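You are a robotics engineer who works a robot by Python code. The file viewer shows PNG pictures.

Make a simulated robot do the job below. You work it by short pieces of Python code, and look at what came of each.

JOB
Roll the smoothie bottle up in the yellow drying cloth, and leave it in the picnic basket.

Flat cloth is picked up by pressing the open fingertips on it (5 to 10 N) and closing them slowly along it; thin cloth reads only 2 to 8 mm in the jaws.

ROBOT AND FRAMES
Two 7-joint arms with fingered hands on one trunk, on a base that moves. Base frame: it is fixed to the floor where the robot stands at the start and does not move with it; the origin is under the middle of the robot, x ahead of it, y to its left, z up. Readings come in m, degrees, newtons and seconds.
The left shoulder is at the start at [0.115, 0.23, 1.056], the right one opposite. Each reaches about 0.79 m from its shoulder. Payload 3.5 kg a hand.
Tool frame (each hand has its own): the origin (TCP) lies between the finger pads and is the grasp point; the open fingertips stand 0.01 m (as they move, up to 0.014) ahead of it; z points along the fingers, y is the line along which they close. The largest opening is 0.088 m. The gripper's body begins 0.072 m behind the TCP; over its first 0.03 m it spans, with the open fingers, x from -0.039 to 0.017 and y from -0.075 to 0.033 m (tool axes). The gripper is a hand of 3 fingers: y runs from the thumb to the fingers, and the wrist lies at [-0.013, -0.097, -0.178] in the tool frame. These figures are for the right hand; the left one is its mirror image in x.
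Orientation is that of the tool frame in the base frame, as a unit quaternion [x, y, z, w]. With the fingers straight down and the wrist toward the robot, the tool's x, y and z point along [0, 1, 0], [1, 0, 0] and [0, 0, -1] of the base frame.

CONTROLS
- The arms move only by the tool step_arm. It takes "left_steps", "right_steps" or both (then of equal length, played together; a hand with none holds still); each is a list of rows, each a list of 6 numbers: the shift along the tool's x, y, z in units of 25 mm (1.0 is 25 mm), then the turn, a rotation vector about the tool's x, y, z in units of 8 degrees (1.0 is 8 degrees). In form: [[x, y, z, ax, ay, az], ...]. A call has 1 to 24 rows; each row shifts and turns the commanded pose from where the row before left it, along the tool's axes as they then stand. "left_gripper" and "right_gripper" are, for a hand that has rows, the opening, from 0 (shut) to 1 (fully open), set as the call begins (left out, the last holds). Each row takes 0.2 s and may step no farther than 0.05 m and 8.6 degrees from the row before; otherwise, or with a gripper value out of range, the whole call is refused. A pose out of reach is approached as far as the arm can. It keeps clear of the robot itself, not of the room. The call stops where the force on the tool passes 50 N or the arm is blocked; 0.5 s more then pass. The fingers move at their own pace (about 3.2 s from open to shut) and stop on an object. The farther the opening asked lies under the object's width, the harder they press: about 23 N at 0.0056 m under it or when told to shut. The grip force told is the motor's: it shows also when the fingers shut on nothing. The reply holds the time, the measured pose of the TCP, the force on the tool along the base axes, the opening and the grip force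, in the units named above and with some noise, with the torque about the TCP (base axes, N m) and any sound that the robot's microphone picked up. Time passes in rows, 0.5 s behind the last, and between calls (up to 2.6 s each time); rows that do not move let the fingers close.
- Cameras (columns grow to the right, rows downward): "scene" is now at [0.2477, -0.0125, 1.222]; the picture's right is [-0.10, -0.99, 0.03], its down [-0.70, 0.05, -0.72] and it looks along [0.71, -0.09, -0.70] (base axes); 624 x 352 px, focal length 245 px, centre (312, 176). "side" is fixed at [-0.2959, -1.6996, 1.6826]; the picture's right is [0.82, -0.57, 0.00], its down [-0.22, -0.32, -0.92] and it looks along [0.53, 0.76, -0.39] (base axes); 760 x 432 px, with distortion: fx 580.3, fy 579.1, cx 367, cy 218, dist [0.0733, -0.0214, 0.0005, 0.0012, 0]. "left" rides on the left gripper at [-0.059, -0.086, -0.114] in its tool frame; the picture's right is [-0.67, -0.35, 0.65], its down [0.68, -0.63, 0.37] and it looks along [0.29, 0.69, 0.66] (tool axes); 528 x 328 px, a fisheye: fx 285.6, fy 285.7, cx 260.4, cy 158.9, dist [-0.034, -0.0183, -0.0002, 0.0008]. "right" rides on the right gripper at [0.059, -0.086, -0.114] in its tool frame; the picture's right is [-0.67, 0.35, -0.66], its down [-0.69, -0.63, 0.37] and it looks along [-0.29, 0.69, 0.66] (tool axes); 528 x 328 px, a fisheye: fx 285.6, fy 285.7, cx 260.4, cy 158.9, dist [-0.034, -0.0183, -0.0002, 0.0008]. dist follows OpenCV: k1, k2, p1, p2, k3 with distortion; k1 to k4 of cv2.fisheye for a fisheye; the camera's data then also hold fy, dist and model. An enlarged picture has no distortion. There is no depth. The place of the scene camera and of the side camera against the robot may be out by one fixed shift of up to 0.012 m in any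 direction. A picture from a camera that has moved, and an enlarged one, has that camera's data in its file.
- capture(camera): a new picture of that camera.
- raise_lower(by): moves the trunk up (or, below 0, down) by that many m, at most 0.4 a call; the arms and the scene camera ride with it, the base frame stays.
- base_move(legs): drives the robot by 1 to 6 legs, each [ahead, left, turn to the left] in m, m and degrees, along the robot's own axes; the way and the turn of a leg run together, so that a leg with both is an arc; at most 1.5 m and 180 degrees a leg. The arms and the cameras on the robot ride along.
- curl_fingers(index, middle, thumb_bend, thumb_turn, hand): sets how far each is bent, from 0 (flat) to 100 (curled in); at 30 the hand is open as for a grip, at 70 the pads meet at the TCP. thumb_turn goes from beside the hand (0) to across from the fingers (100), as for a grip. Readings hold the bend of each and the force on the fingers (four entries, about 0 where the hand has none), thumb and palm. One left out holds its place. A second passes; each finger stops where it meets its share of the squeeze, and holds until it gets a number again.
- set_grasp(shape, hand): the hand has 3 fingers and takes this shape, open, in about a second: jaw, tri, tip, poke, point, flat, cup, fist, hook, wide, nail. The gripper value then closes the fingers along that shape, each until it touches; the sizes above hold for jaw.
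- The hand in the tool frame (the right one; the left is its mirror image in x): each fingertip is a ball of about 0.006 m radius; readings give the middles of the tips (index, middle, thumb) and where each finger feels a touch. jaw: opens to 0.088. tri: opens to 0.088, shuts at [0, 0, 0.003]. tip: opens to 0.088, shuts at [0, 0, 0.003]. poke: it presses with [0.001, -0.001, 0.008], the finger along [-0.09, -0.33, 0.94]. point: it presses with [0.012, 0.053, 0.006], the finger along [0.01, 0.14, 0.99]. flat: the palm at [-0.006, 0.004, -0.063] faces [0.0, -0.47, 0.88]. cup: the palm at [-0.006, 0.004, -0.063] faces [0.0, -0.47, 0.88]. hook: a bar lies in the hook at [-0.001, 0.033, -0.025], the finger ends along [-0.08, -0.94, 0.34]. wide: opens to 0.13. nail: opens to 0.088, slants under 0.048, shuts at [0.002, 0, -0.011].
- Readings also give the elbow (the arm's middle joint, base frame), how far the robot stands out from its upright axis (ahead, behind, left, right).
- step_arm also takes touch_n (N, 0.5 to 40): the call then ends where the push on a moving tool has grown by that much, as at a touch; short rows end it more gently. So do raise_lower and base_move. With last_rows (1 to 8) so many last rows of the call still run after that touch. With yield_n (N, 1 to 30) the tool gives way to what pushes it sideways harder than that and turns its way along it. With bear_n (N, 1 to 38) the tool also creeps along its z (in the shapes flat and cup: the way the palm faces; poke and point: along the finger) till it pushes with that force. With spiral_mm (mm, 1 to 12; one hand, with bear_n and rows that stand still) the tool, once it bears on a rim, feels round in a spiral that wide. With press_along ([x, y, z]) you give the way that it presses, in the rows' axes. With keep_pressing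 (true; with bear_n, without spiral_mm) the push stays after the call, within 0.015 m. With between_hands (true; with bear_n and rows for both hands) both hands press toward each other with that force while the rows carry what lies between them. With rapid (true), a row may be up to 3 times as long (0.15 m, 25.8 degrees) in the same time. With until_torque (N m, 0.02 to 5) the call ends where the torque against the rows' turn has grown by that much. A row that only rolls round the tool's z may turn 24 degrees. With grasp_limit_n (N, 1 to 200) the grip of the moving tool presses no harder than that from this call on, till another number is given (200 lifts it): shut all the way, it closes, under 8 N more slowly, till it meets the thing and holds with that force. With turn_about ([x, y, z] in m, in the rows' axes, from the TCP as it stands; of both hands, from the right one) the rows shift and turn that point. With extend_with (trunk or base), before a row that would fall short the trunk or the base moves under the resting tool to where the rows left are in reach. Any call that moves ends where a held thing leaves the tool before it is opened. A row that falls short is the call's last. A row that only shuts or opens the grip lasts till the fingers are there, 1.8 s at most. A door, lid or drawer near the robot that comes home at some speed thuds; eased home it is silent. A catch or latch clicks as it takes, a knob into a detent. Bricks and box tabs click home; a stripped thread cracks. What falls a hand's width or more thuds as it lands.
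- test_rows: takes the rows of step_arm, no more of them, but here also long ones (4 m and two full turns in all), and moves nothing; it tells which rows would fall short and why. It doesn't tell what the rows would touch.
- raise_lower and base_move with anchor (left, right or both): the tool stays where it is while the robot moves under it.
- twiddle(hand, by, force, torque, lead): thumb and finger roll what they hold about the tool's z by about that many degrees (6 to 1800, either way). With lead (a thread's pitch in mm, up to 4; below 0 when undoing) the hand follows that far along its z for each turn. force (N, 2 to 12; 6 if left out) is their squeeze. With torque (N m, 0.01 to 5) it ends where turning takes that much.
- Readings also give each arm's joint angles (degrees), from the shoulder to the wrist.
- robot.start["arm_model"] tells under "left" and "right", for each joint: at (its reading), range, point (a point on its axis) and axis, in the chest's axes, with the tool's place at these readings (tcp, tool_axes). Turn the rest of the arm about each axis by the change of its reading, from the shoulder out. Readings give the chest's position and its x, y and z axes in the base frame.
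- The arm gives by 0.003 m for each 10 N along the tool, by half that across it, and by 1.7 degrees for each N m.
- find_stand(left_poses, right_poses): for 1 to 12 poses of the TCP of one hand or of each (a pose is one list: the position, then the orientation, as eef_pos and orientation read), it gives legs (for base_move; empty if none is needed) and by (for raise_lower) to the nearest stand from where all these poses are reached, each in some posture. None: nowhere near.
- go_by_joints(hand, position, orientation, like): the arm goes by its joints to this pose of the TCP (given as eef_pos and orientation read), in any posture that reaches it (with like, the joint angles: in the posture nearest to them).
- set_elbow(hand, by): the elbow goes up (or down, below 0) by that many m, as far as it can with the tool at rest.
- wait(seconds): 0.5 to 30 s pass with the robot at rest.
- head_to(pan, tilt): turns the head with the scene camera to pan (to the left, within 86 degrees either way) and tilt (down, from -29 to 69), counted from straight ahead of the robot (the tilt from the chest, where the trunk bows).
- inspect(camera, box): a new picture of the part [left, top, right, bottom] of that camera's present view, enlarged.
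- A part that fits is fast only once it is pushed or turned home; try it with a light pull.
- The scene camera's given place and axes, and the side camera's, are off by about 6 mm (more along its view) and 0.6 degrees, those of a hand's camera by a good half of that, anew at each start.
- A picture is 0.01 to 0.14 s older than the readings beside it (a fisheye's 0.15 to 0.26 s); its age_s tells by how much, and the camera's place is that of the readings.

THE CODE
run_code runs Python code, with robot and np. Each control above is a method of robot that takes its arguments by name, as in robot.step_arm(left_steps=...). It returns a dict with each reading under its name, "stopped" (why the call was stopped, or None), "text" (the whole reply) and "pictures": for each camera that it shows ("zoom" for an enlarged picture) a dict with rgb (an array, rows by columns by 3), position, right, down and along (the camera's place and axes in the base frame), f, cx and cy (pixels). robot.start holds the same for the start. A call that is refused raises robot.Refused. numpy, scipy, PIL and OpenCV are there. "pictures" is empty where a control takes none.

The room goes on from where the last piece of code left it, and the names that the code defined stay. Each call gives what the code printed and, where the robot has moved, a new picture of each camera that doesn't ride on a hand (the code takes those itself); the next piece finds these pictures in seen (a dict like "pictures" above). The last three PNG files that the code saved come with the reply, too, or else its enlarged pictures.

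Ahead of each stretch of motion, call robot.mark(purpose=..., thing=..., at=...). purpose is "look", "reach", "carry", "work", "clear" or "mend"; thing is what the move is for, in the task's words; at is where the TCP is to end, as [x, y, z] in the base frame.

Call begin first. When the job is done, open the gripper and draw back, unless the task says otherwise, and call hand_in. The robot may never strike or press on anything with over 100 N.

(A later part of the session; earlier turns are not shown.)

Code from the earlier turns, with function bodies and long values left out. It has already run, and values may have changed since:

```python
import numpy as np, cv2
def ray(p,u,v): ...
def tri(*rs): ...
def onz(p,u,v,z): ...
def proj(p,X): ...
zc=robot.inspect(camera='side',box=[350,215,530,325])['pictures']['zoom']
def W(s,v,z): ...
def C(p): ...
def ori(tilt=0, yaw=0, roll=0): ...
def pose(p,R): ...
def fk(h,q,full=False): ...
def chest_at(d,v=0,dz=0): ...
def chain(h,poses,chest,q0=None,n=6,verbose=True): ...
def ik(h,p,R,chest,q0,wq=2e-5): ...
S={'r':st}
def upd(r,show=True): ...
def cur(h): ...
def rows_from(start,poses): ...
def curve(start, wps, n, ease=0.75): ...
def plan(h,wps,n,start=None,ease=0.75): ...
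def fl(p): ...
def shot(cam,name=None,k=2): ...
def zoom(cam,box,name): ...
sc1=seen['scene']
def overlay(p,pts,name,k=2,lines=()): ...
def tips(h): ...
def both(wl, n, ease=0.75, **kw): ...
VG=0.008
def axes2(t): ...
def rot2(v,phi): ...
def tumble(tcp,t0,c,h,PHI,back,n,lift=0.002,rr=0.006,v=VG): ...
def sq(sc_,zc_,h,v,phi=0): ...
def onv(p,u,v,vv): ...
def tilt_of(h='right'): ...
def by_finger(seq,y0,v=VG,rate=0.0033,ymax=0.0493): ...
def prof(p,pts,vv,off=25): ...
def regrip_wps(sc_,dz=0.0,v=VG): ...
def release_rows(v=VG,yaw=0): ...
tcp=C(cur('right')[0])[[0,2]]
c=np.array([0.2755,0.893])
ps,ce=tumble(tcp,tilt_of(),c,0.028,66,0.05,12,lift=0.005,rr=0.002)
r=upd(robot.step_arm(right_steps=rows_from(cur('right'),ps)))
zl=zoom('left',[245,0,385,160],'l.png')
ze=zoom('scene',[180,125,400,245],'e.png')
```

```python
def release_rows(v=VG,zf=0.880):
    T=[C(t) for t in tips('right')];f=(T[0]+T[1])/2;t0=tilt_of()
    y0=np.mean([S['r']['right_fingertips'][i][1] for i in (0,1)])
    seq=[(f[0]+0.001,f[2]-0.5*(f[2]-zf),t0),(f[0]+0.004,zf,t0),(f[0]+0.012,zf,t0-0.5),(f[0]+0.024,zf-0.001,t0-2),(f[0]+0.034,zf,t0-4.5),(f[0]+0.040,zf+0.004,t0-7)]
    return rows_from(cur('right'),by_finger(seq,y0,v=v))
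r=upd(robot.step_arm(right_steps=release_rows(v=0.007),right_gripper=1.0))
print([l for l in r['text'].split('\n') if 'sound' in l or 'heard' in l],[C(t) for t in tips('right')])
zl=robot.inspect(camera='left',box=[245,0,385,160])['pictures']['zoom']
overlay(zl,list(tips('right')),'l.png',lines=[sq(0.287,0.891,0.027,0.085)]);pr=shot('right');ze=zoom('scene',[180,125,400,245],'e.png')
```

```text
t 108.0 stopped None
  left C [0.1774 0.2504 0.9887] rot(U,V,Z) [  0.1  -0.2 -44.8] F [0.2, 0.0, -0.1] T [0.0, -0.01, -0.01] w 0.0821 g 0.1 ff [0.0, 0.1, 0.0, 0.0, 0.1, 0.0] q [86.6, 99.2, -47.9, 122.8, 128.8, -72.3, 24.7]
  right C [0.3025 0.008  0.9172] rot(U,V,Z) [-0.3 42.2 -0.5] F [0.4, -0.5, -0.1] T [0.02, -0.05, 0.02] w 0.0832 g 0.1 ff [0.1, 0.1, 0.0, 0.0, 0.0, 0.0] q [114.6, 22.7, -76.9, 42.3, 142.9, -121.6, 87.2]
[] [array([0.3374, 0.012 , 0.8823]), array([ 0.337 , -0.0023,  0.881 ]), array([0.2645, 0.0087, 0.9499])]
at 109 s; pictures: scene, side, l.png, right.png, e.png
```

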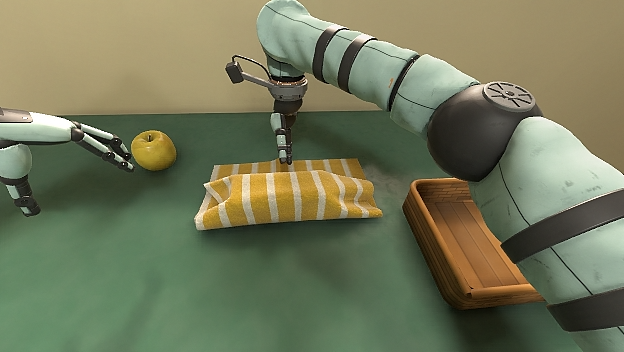

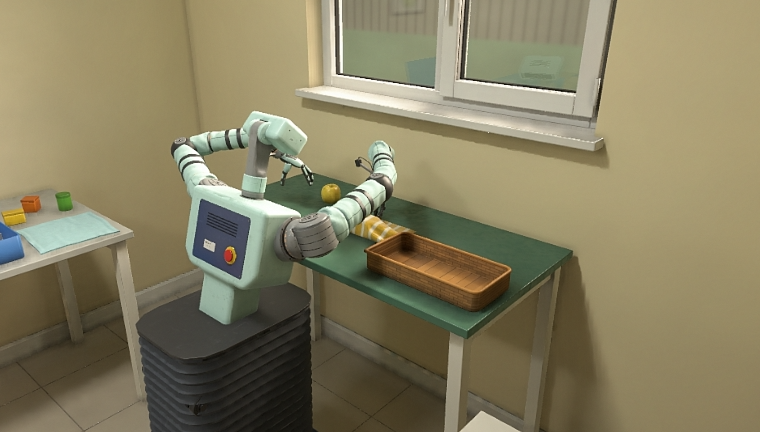

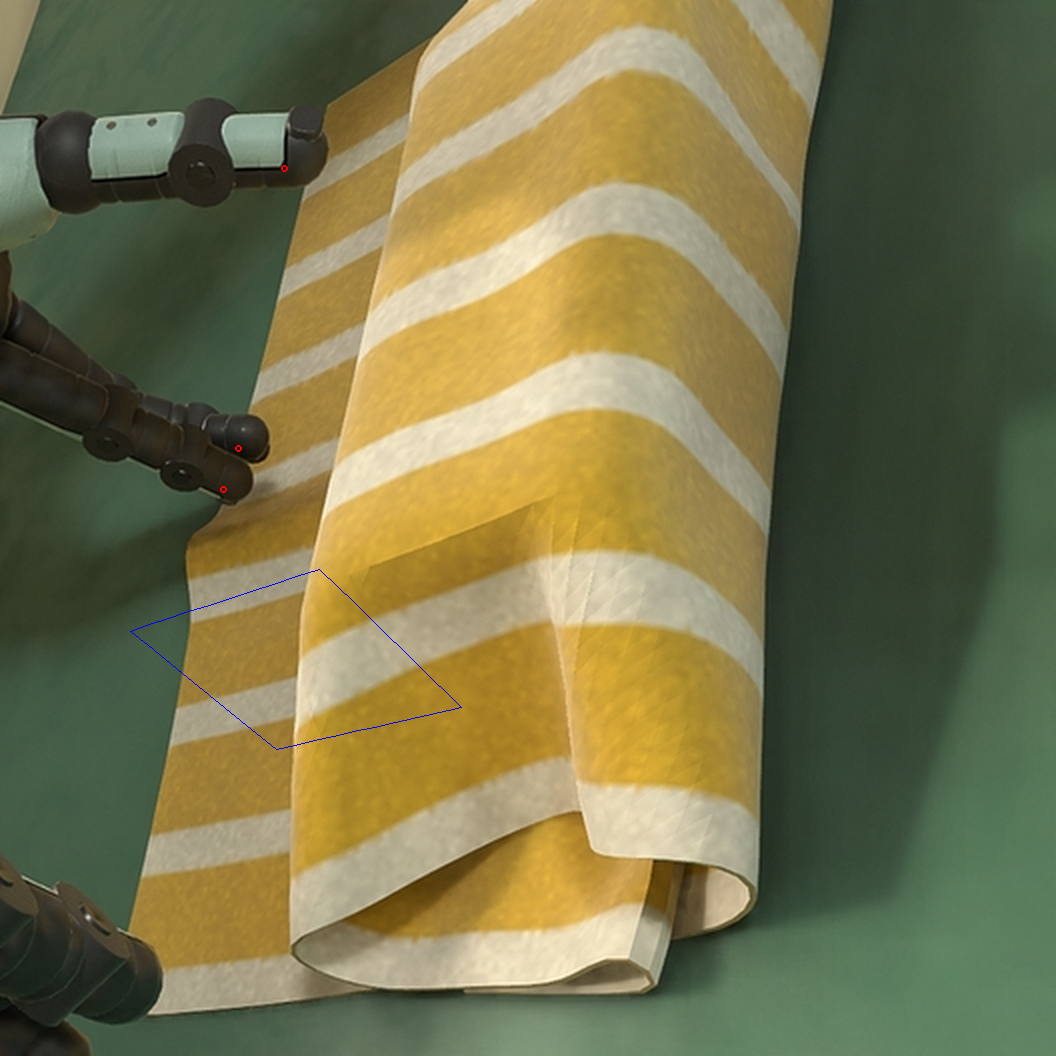

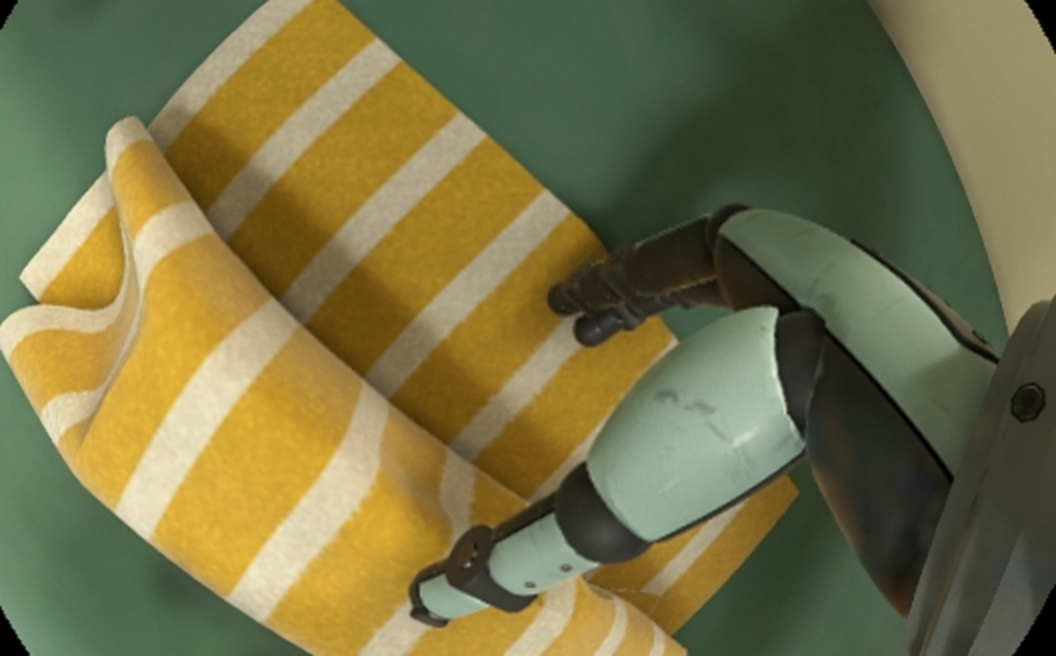

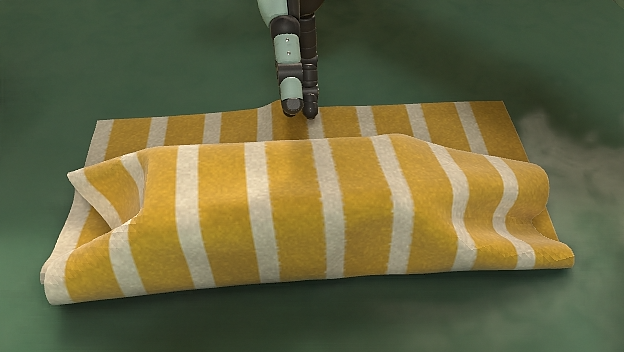

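```python
print(prof(zl,[(324,517),(380,485),(480,447),(590,409),(680,438),(768,540)],0.078,15))
print(prof(zl,[(360,358),(420,325),(510,285),(610,234),(690,260),(783,380)],0.040,15))
print(prof(zl,[(394,212),(450,175),(540,120),(630,70),(700,100),(800,230)],0.001,15))
print('top far edge',[C(onz(ze,*q,0.927)) for q in [(155,147),(260,142),(400,134)]])
print('far end',[C(onz(ze,*q,0.866)) for q in [(97,121),(230,111),(504,101)]])
print('rear',[C(onz(ze,*q,0.875)) for q in [(55,304),(200,288),(300,281),(400,274),(570,267)]])
```

```text
[[0.259, 0.925], [0.243, 0.928], [0.221, 0.928], [0.2, 0.928], [0.189, 0.915], [0.187, 0.884]]
[[0.258, 0.927], [0.243, 0.928], [0.222, 0.928], [0.201, 0.929], [0.192, 0.917], [0.189, 0.883]]
[[0.259, 0.926], [0.244, 0.928], [0.222, 0.93], [0.203, 0.93], [0.195, 0.918], [0.19, 0.882]]
top far edge [array([0.2663, 0.0927, 0.927 ]), array([0.267 , 0.0297, 0.927 ]), array([ 0.2692, -0.0572,  0.927 ])]
far end [array([0.3621, 0.1591, 0.866 ]), array([0.3681, 0.0602, 0.866 ]), array([ 0.3683, -0.1567,  0.866 ])]
rear [array([0.1932, 0.149 , 0.875 ]), array([0.1985, 0.0674, 0.875 ]), array([0.1993, 0.0086, 0.875 ]), array([ 0.2002, -0.052 ,  0.875 ]), array([ 0.1981, -0.1579,  0.875 ])]
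at 109 s; pictures: none, as the robot has not moved
```

```python
robot.mark(purpose='mend',thing='smoothie bottle, rolled in the yellow drying cloth',at=fl(W(0.232,VG,0.899)))
wps=by_finger([(0.302,0.906,26),(0.276,0.922,8),(0.277,0.909,-15)],0.0493)
r=upd(robot.step_arm(right_steps=plan('right',wps,11,ease=0.6)),False);print(r['stopped'],r['right_wrist_force'],C(r['right_eef_pos']))
r=upd(robot.step_arm(right_steps=plan('right',[(W(0.231,VG,0.899),ori(-15))],6),right_gripper=0.45,grasp_limit_n=20))
T=[C(t) for t in tips('right')];print(T)
c=np.array([((T[0][0]+T[1][0])/2+T[2][0])/2,0.893]);print(c)
tcp=C(cur('right')[0])[[0,2]]
ps,ce=tumble(tcp,tilt_of(),c,0.029,70,0.022,13,lift=0.009,rr=0.002)
print(robot.test_rows(right_steps=rows_from(cur('right'),ps))['text'])
zl=zoom('left',[245,0,385,160],'l.png');pr=shot('right')
```

```text
None [1.1, 0.5, 1.7] [0.228  0.0071 0.8991]
t 114.0 stopped None
  left C [0.177  0.2503 0.9887] rot(U,V,Z) [  0.1  -0.2 -44.8] F [0.2, 0.3, -0.1] T [-0.02, 0.0, 0.0] w 0.0821 g 0.2 ff [0.1, 0.1, 0.0, 0.0, 0.1, 0.0] q [86.5, 99.0, -48.0, 122.6, 128.8, -72.3, 24.6]
  right C [0.2294 0.0078 0.8991] rot(U,V,Z) [ -0.1 -14.9  -0.2] F [-0.4, -1.5, 5.4] T [0.01, 0.1, -0.01] w 0.0516 g 19.8 ff [1.6, 0.3, 0.0, 0.1, 0.7, 0.0] q [117.4, 42.2, -89.1, 120.4, 82.6, -107.5, 144.3]
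[array([0.2641, 0.0119, 0.9053]), array([ 0.2641, -0.001 ,  0.9064]), array([0.1976, 0.0071, 0.8874])]
[0.2309 0.893 ]
every row is in reach
right fingertips at the last pose, as now bent (base frame): [[0.779, -0.149, 0.883], [0.783, -0.163, 0.882], [0.742, -0.163, 0.938]]
at 115 s; pictures: scene, side, l.png, right.png
```

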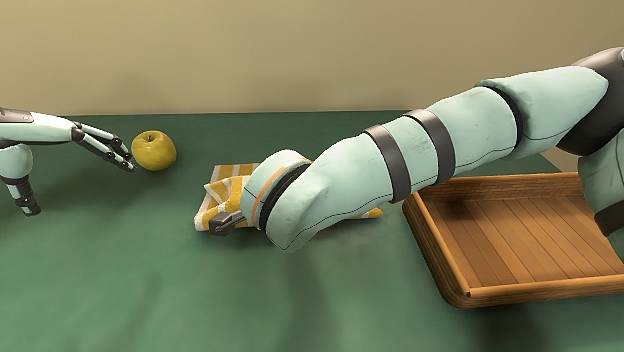

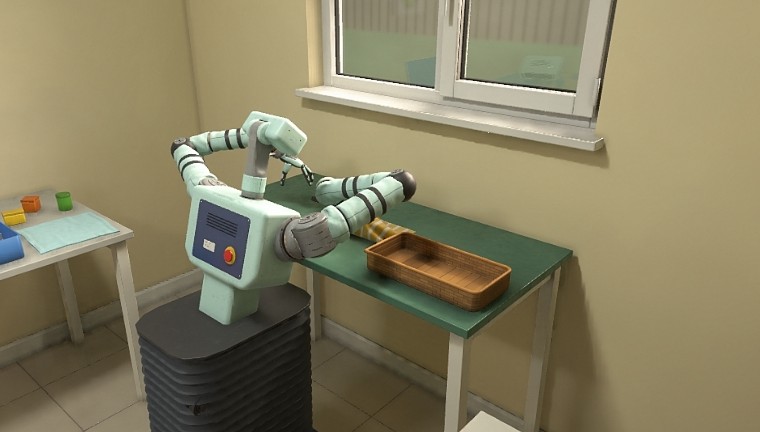

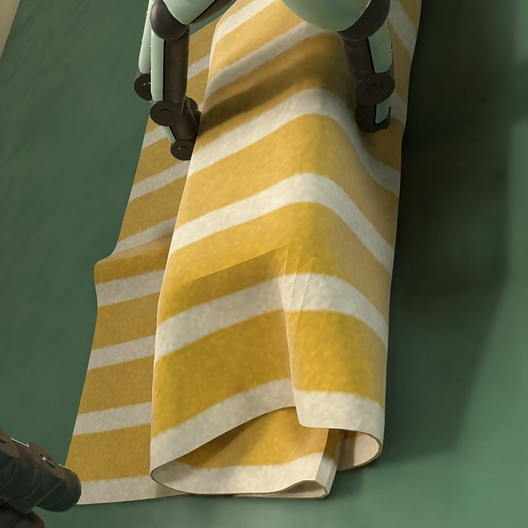

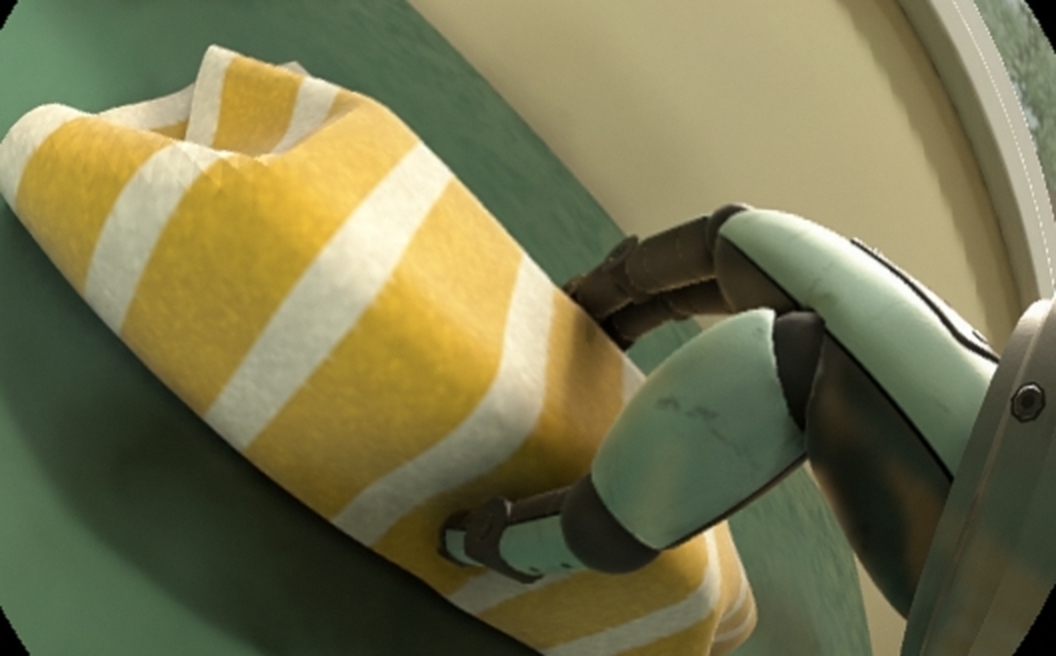

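```python
robot.mark(purpose='work',thing='smoothie bottle, rolled in the yellow drying cloth',at=fl(ps[-1][0]))
r=upd(robot.step_arm(right_steps=rows_from(cur('right'),ps)))
print(ce,[C(t) for t in tips('right')])
zl=robot.inspect(camera='left',box=[245,0,385,160])['pictures']['zoom']
overlay(zl,list(tips('right')),'l.png');pr=shot('right');ze=zoom('scene',[180,125,400,245],'e.png')
```

```text
t 118.2 stopped None
  left C [0.1774 0.2505 0.9884] rot(U,V,Z) [  0.1  -0.2 -44.8] F [-0.4, 0.1, -0.1] T [-0.01, 0.01, 0.04] w 0.0821 g 0.1 ff [0.0, 0.0, 0.0, 0.1, 0.0, 0.1] q [86.6, 99.1, -48.0, 122.7, 128.8, -72.3, 24.7]
  right C [0.2635 0.0094 0.914 ] rot(U,V,Z) [ 0.2 54.7 -0. ] F [1.3, -0.5, 4.9] T [0.01, -0.01, -0.01] w 0.0476 g 19.9 ff [2.6, 1.6, 0.1, 0.0, 2.3, 0.1] q [115.0, 22.6, -83.0, 42.1, 161.7, -129.4, 92.1]
[0.2544 0.9096] [array([0.2811, 0.0141, 0.8843]), array([0.2806, 0.0002, 0.8844]), array([0.2436, 0.0077, 0.939 ])]
at 120 s; pictures: scene, side, l.png, right.png, e.png
```

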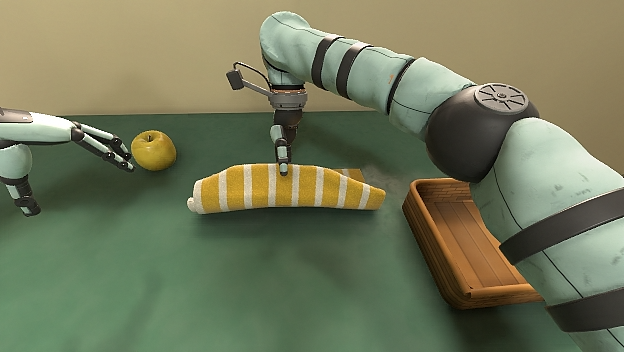

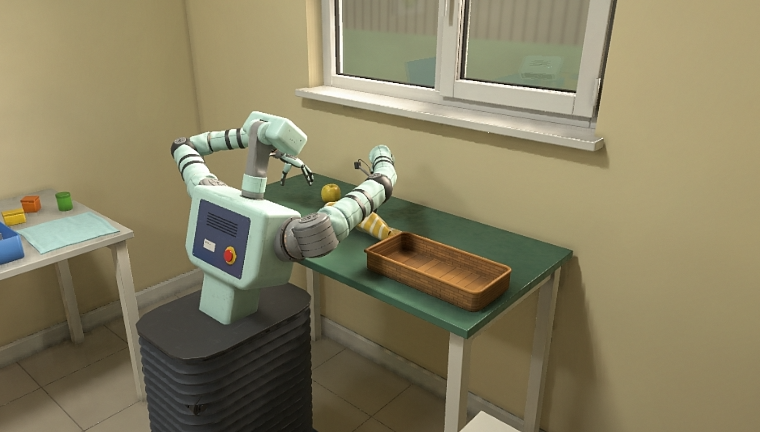

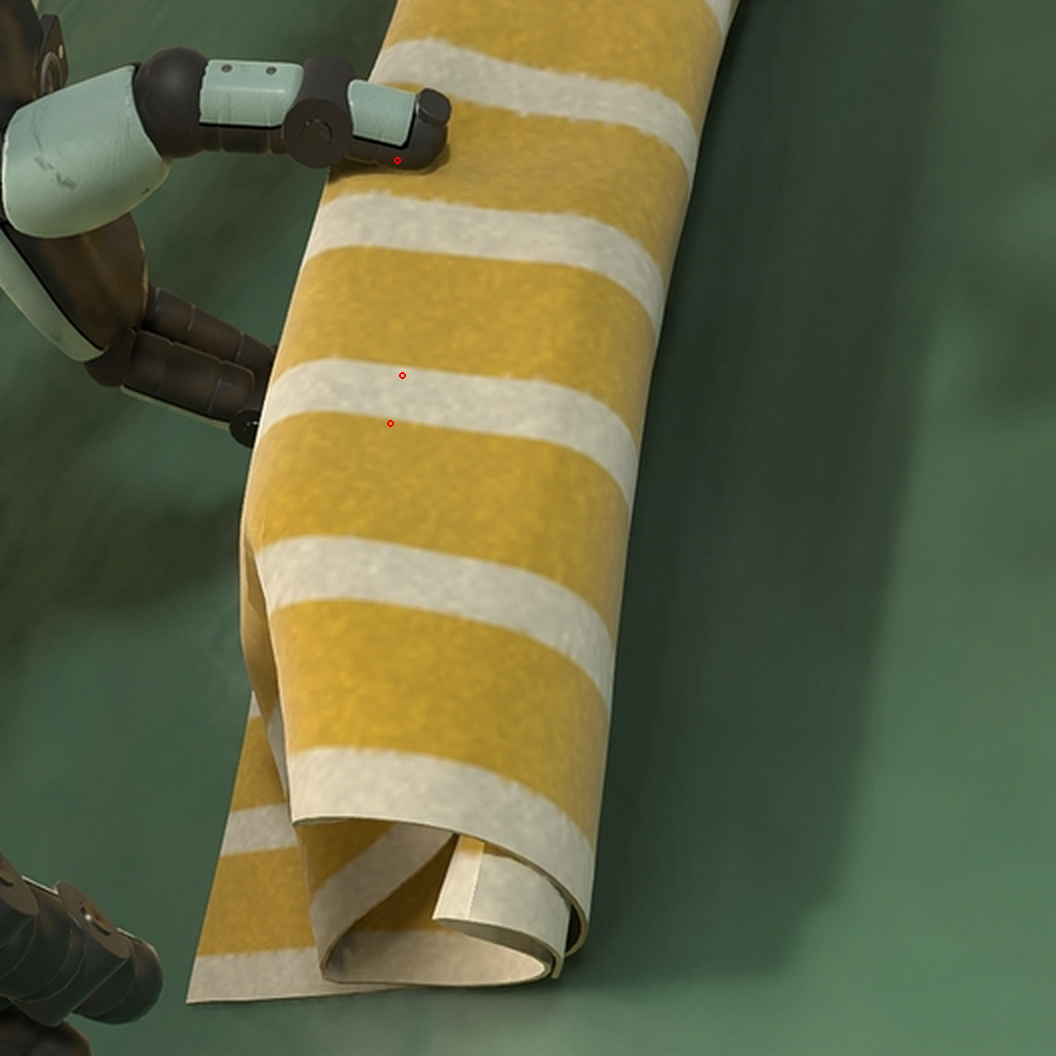

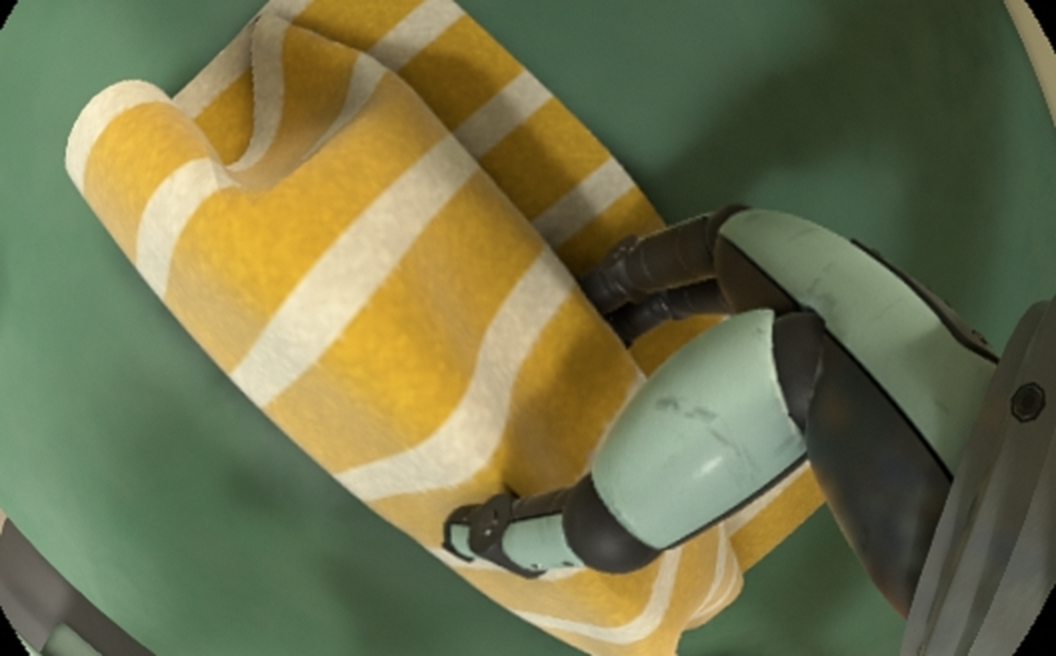

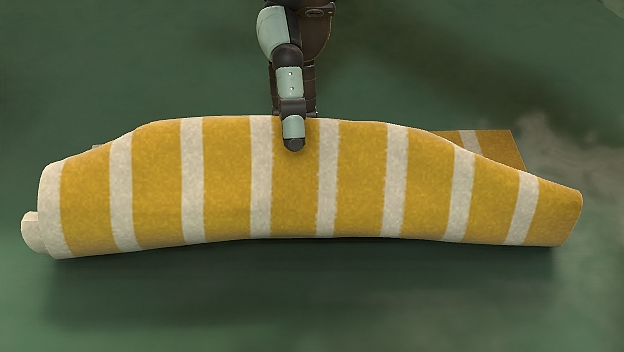

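```python
print(prof(zl,[(258,440),(310,411),(400,420),(550,442),(600,470),(631,510)],0.078,15))
print(prof(zl,[(303,270),(345,247),(450,257),(580,269),(630,300),(655,345)],0.040,15))
def push_over(v=VG,zf=0.880,push=0.032,zt_end=0.937):
    T=[C(t) for t in tips('right')];f=(T[0]+T[1])/2;tb=T[2];ft=np.array(S['r']['right_fingertips'])
    yt0=ft[2,1];yf0=ft[:2,1].mean();t0=tilt_of();out=[]
    off=t0-np.degrees(np.arcsin((tb[2]-f[2])/(yf0-yt0)))
    for k,x in enumerate([0.04,0.14,0.3,0.5,0.7,0.88,1.0]):
        yt=max(-0.0497,yt0-0.003*(k+0.7));yf=min(0.0493,yf0+0.003*(k+0.7))
        zt=tb[2]+(zt_end-tb[2])*min(1,x*2);z_f=f[2]+(zf-f[2])*min(1,(k+1)/3)
        t=min(t0,np.degrees(np.arcsin(min(0.99,(zt-z_f)/(yf-yt))))+off*(1-x));y2,z2=axes2(t)
        p=np.array([tb[0]+push*x,zt])-yt*y2-0.0025*z2;out.append((W(p[0],v,p[1]),ori(t)))
        print(np.round(p,4),round(t,1),'finger',np.round(p+yf*y2+0.003*z2,4))
    return rows_from(cur('right'),out)
rows=push_over();tx=robot.test_rows(right_steps=rows)['text'];print(tx)
if tx.startswith('every'):
    r=upd(robot.step_arm(right_steps=rows,right_gripper=1.0))
    print([l for l in r['text'].split('\n') if 'sound' in l or 'heard' in l],[C(t) for t in tips('right')])
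    zl=robot.inspect(camera='left',box=[245,0,385,160])['pictures']['zoom']
    overlay(zl,list(tips('right')),'l.png');pr=shot('right');ze=zoom('scene',[180,125,400,245],'e.png')
```

```text
[[0.256, 0.949], [0.243, 0.95], [0.23, 0.941], [0.209, 0.924], [0.205, 0.914], [0.204, 0.902]]
[[0.254, 0.95], [0.244, 0.95], [0.228, 0.939], [0.209, 0.925], [0.204, 0.914], [0.205, 0.902]]
[0.2679 0.9137] 51.7 finger [0.288  0.8833]
[0.2749 0.9129] 47.4 finger [0.2993 0.8819]
[0.2838 0.9119] 43.9 finger [0.3121 0.8804]
[0.2943 0.9115] 39.7 finger [0.3272 0.8802]
[0.3043 0.9114] 36.9 finger [0.3411 0.88  ]
[0.3132 0.9107] 35.3 finger [0.3517 0.8798]
[0.3177 0.9104] 35.2 finger [0.3563 0.8796]
every row is in reach
right fingertips at the last pose, as now bent (base frame): [[0.841, -0.136, 0.886], [0.844, -0.149, 0.887], [0.791, -0.154, 0.925]]
t 123.7 stopped None
  left C [0.1774 0.2504 0.9887] rot(U,V,Z) [  0.1  -0.2 -44.8] F [0.1, 0.2, -0.2] T [0.03, -0.01, 0.0] w 0.0821 g 0.0 ff [0.0, 0.1, 0.1, 0.1, 0.0, 0.1] q [86.7, 99.2, -47.9, 122.8, 128.9, -72.4, 24.8]
  right C [0.3159 0.0074 0.9079] rot(U,V,Z) [-0.6 35.5  0.1] F [0.2, 0.0, 0.1] T [0.01, 0.02, -0.02] w 0.0799 g 0.1 ff [0.0, 0.1, 0.1, 0.0, 0.1, 0.0] q [112.6, 24.6, -73.6, 48.1, 132.1, -116.0, 86.4]
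[] [array([0.3552, 0.0131, 0.8775]), array([ 0.3551, -0.0017,  0.8764]), array([0.2755, 0.0085, 0.9358])]
at 125 s; pictures: scene, side, l.png, right.png, e.png
```

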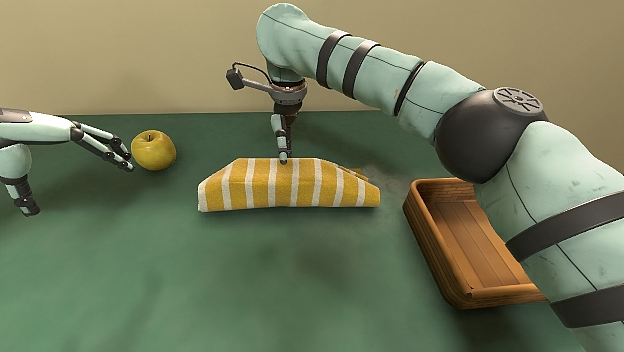

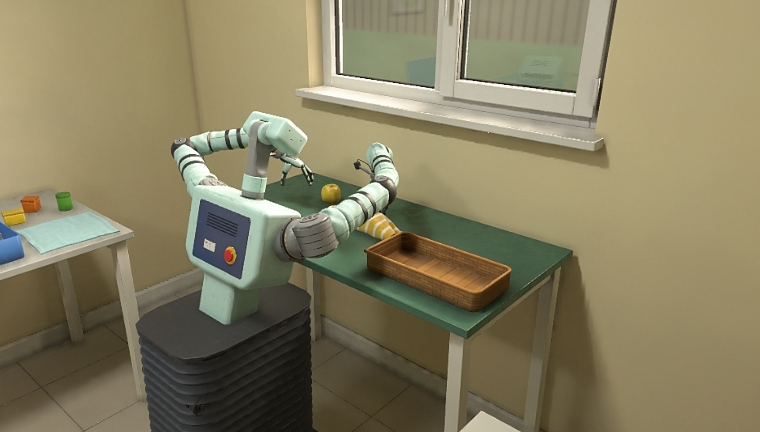

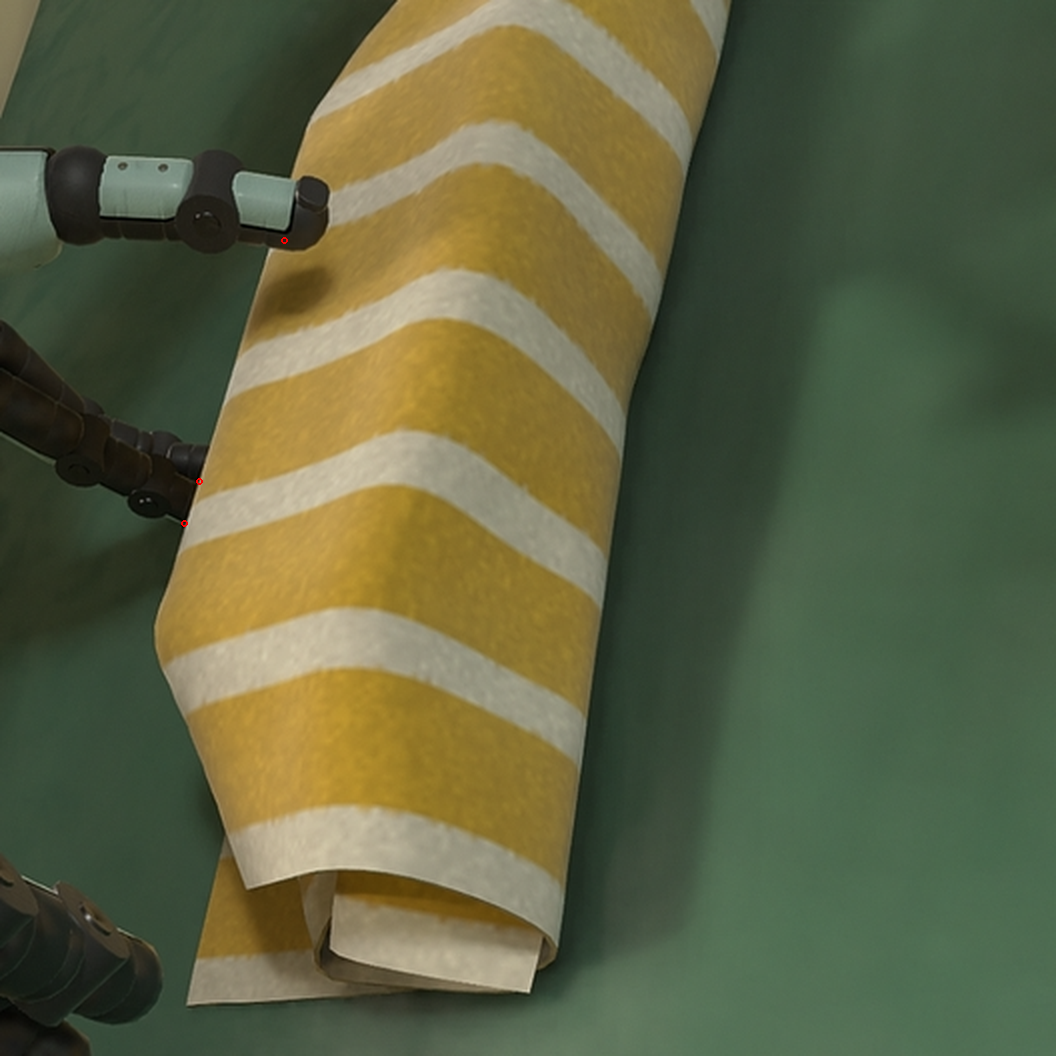

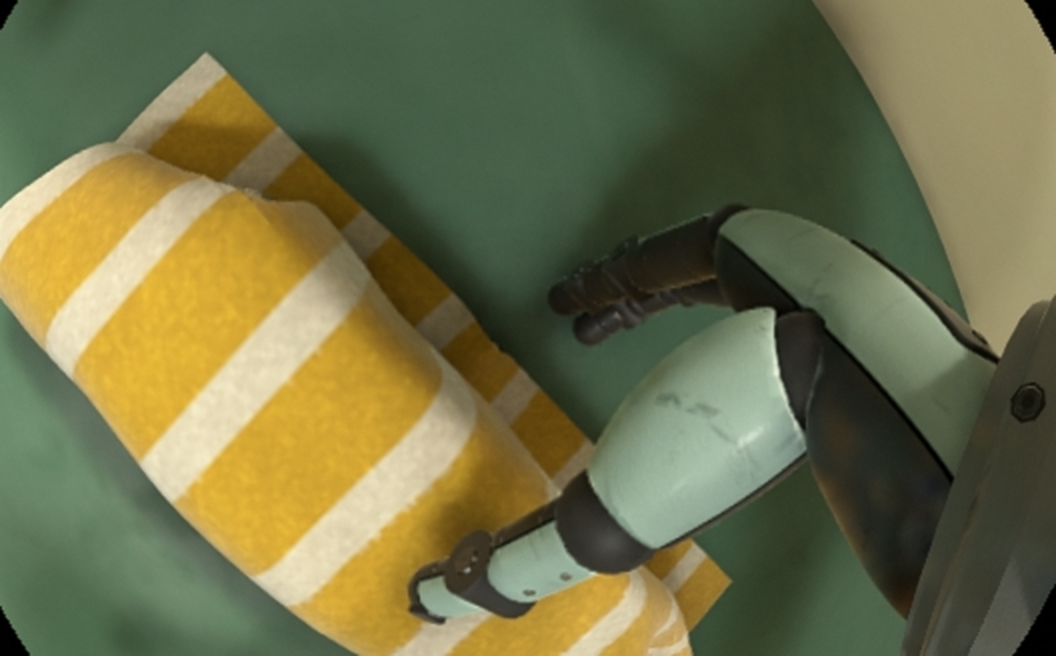

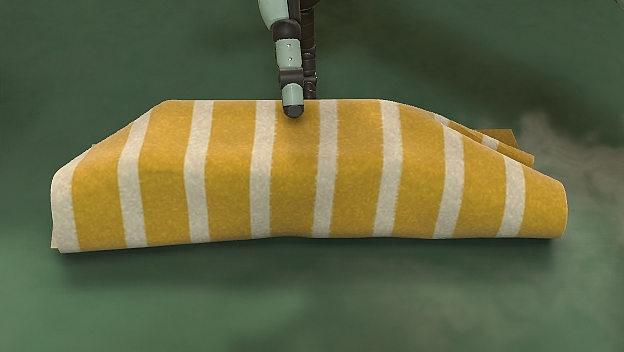

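```python
print(prof(zl,[(180,553),(230,538),(310,513),(395,485),(470,520),(600,608)],0.078,15))
print(prof(zl,[(225,400),(280,380),(360,350),(445,319),(520,360),(620,452)],0.040,15))
print(prof(zl,[(335,230),(400,200),(485,162),(560,205),(653,322)],0.001,15))
print('top far edge',[C(onz(ze,*q,0.927)) for q in [(165,101),(260,100),(390,100)]])
print('far end',[C(onz(ze,*q,0.866)) for q in [(511,129)]],[C(onz(pr,q[0]/2,q[1]/2,0.864)) for q in [(206,52),(732,581)]])
print('rear',[C(onz(ze,*q,0.875)) for q in [(58,253),(200,243),(300,236),(400,237),(563,237)]])
print('basket rim',[C(onz(sc1,*q,0.926)) for q in [(423,217),(387,141),(556,136)]])
print('basket rim side',[C(onz(zc,*q,0.926)) for q in [(83,140),(236,67),(662,210),(528,310)]])
```

```text
[[0.295, 0.93], [0.281, 0.929], [0.261, 0.928], [0.241, 0.927], [0.233, 0.912], [0.224, 0.878]]
[[0.292, 0.931], [0.277, 0.93], [0.257, 0.928], [0.237, 0.927], [0.23, 0.911], [0.225, 0.879]]
[[0.273, 0.929], [0.256, 0.928], [0.236, 0.927], [0.228, 0.911], [0.225, 0.874]]
top far edge [array([0.3088, 0.0917, 0.927 ]), array([0.3064, 0.0306, 0.927 ]), array([ 0.3018, -0.0544,  0.927 ])]
far end [array([ 0.3344, -0.1544,  0.866 ])] [array([0.3324, 0.1552, 0.864 ]), array([ 0.3319, -0.1658,  0.864 ])]
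rear [array([0.2299, 0.1554, 0.875 ]), array([0.2319, 0.0702, 0.875 ]), array([0.2333, 0.008 , 0.875 ]), array([ 0.2283, -0.0553,  0.875 ]), array([ 0.2213, -0.1602,  0.875 ])]
basket rim [array([ 0.0427, -0.2028,  0.926 ]), array([ 0.234 , -0.2086,  0.926 ]), array([ 0.2315, -0.5893,  0.926 ])]
basket rim side [array([ 0.0343, -0.2067,  0.926 ]), array([ 0.2169, -0.2073,  0.926 ]), array([ 0.2262, -0.5871,  0.926 ]), array([ 0.0423, -0.5927,  0.926 ])]
at 125 s; pictures: none, as the robot has not moved
```

```python
robot.mark(purpose='work',thing='smoothie bottle, rolled in the yellow drying cloth',at=fl(W(0.265,VG,0.899)))
wps=by_finger([(0.345,0.903,27),(0.309,0.925,9),(0.311,0.909,-15)],0.0493)
r=upd(robot.step_arm(right_steps=plan('right',wps,11,ease=0.6)),False);print(r['stopped'],r['right_wrist_force'],C(r['right_eef_pos']))
r=upd(robot.step_arm(right_steps=plan('right',[(W(0.2655,VG,0.899),ori(-15))],6),right_gripper=0.45))
T=[C(t) for t in tips('right')];print(T)
c=np.array([((T[0][0]+T[1][0])/2+T[2][0])/2,0.893]);print(c)
tcp=C(cur('right')[0])[[0,2]]
ps,ce=tumble(tcp,tilt_of(),c,0.029,70,0.056,13,lift=0.010,rr=0.002)
rows=rows_from(cur('right'),ps);tx=robot.test_rows(right_steps=rows)['text'];print(tx)
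if tx.startswith('every') and 0.045<r['right_width']<0.07 and r['right_grasp_force']>12:
    robot.mark(purpose='work',thing='smoothie bottle, rolled in the yellow drying cloth',at=fl(ps[-1][0]))
    r=upd(robot.step_arm(right_steps=rows));print(ce,[C(t) for t in tips('right')])
zl=robot.inspect(camera='left',box=[245,0,385,160])['pictures']['zoom']
overlay(zl,list(tips('right')),'l.png');pr=shot('right')
```

```text
None [2.0, 0.5, 3.6] [0.2612 0.008  0.9011]
t 130.4 stopped None
  left C [0.1769 0.2504 0.9887] rot(U,V,Z) [  0.1  -0.2 -44.8] F [-0.1, -0.3, -0.8] T [0.0, 0.03, 0.04] w 0.0821 g 0.0 ff [0.0, 0.1, 0.0, 0.1, 0.0, 0.0] q [86.6, 99.0, -48.0, 122.5, 128.8, -72.4, 24.7]
  right C [0.2641 0.0077 0.8999] rot(U,V,Z) [  0.3 -14.4   0.2] F [-3.2, 0.1, 7.0] T [-0.04, 0.31, 0.0] w 0.054 g 20.0 ff [2.9, 0.4, 0.0, 0.1, 0.1, 0.0] q [111.9, 42.7, -84.0, 113.8, 78.6, -104.5, 134.4]
[array([0.3048, 0.0126, 0.9064]), array([ 0.3013, -0.0017,  0.9063]), array([0.234 , 0.0078, 0.8898])]
[0.2685 0.893 ]
every row is in reach
right fingertips at the last pose, as now bent (base frame): [[0.786, -0.147, 0.879], [0.788, -0.162, 0.883], [0.747, -0.161, 0.939]]
t 133.6 stopped None
  left C [0.1795 0.2505 0.9891] rot(U,V,Z) [  0.2  -0.1 -44.8] F [0.5, -1.3, 0.2] T [0.01, 0.0, -0.05] w 0.0821 g 0.1 ff [0.0, 0.0, 0.1, 0.0, 0.0, 0.1] q [86.7, 99.2, -47.9, 122.8, 128.8, -72.4, 24.8]
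  right C [0.2665 0.0091 0.9174] rot(U,V,Z) [-0.1 55.2 -0.4] F [1.5, -0.7, 3.5] T [0.02, 0.04, 0.01] w 0.0511 g 20.1 ff [1.4, 2.5, 0.0, 0.1, 0.0, 0.0] q [114.8, 20.9, -81.1, 38.3, 162.0, -133.1, 93.4]
[0.2581 0.9106] [array([0.2856, 0.0135, 0.883 ]), array([ 0.2853, -0.0002,  0.8847]), array([0.2471, 0.0092, 0.9396])]
at 135 s; pictures: scene, side, l.png, right.png
```

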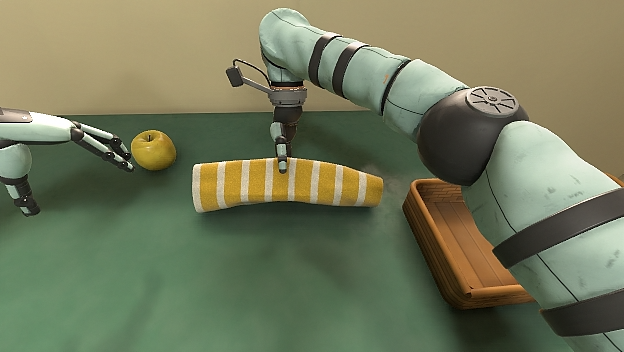

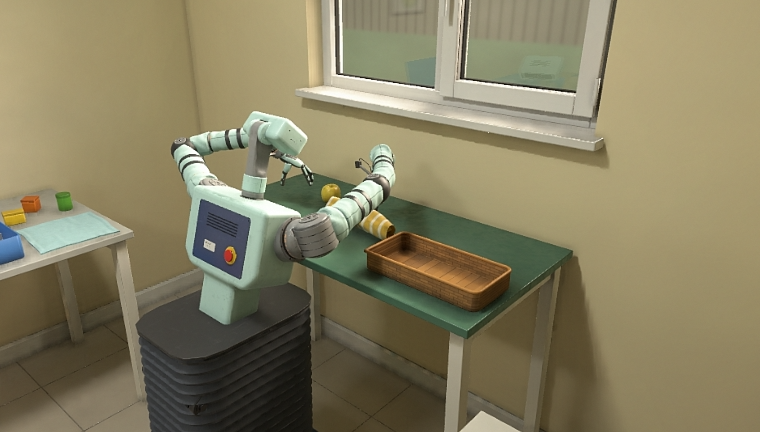

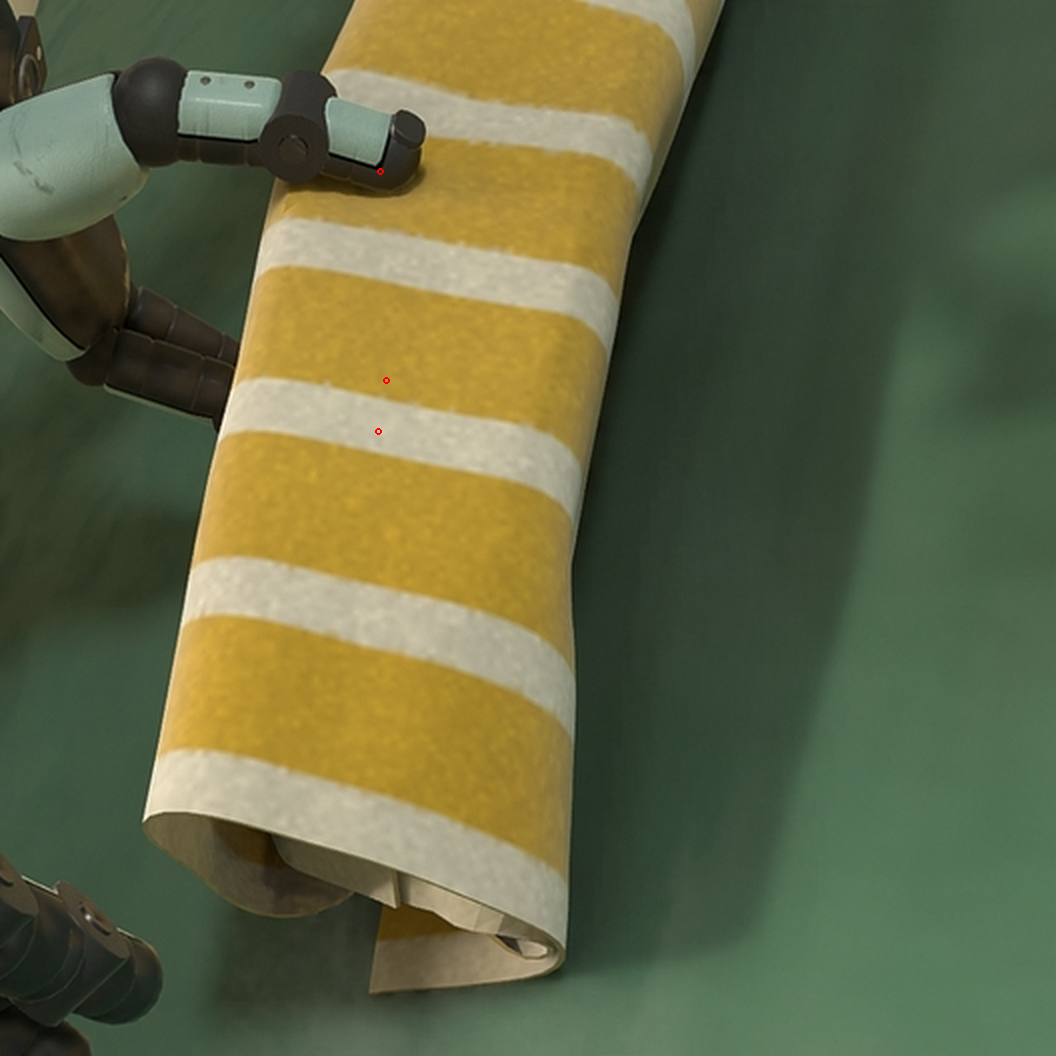

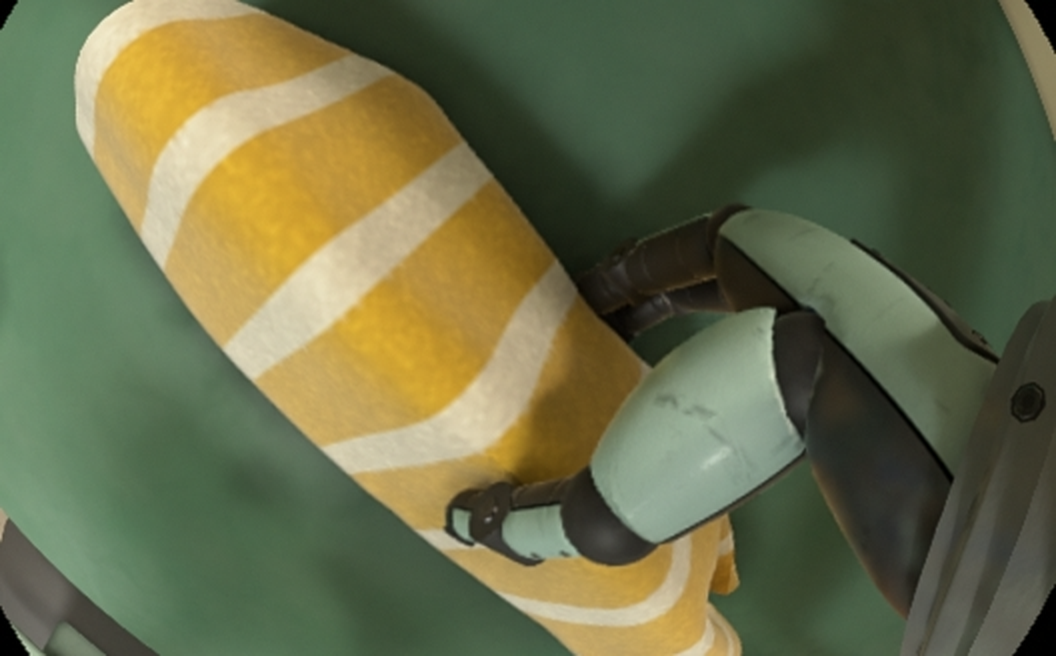

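```python
rows=push_over(push=0.030,zt_end=0.938);tx=robot.test_rows(right_steps=rows)['text'];print(tx)
if tx.startswith('every'):
    r=upd(robot.step_arm(right_steps=rows,right_gripper=1.0))
    print([l for l in r['text'].split('\n') if 'sound' in l or 'heard' in l],[C(t) for t in tips('right')])
    zl=robot.inspect(camera='left',box=[245,0,385,160])['pictures']['zoom']
    overlay(zl,list(tips('right')),'l.png');pr=shot('right');ze=zoom('scene',[180,125,400,245],'e.png')
```

```text
[0.2695 0.9162] 52.1 finger [0.292  0.8824]
[0.2762 0.9153] 47.8 finger [0.3032 0.8811]
[0.2846 0.9143] 44.2 finger [0.3158 0.8798]
[0.2945 0.9138] 40.2 finger [0.3303 0.8797]
[0.3035 0.9128] 38.7 finger [0.3401 0.8797]
[0.3119 0.9119] 37.3 finger [0.3493 0.8796]
[0.3185 0.911 ] 36.0 finger [0.3566 0.8796]
every row is in reach
right fingertips at the last pose, as now bent (base frame): [[0.846, -0.135, 0.882], [0.849, -0.148, 0.884], [0.794, -0.152, 0.923]]
t 138.5 stopped None
  left C [0.1794 0.2504 0.9893] rot(U,V,Z) [  0.1  -0.2 -44.8] F [-0.4, 0.2, -0.8] T [0.02, -0.03, 0.03] w 0.0821 g 0.0 ff [0.0, 0.0, 0.0, 0.1, 0.0, 0.0] q [87.0, 99.3, -47.8, 122.8, 129.2, -72.6, 24.9]
  right C [0.3181 0.0087 0.9084] rot(U,V,Z) [-0.2 36.3 -0.4] F [0.1, 0.2, -0.2] T [-0.01, -0.04, 0.01] w 0.0807 g 0.0 ff [0.1, 0.1, 0.0, 0.0, 0.0, 0.1] q [114.0, 24.3, -76.3, 45.9, 134.7, -115.1, 84.9]
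[] [array([0.3539, 0.0129, 0.8785]), array([ 0.3564, -0.0001,  0.8762]), array([0.2763, 0.0088, 0.9369])]
at 140 s; pictures: scene, side, l.png, right.png, e.png
```

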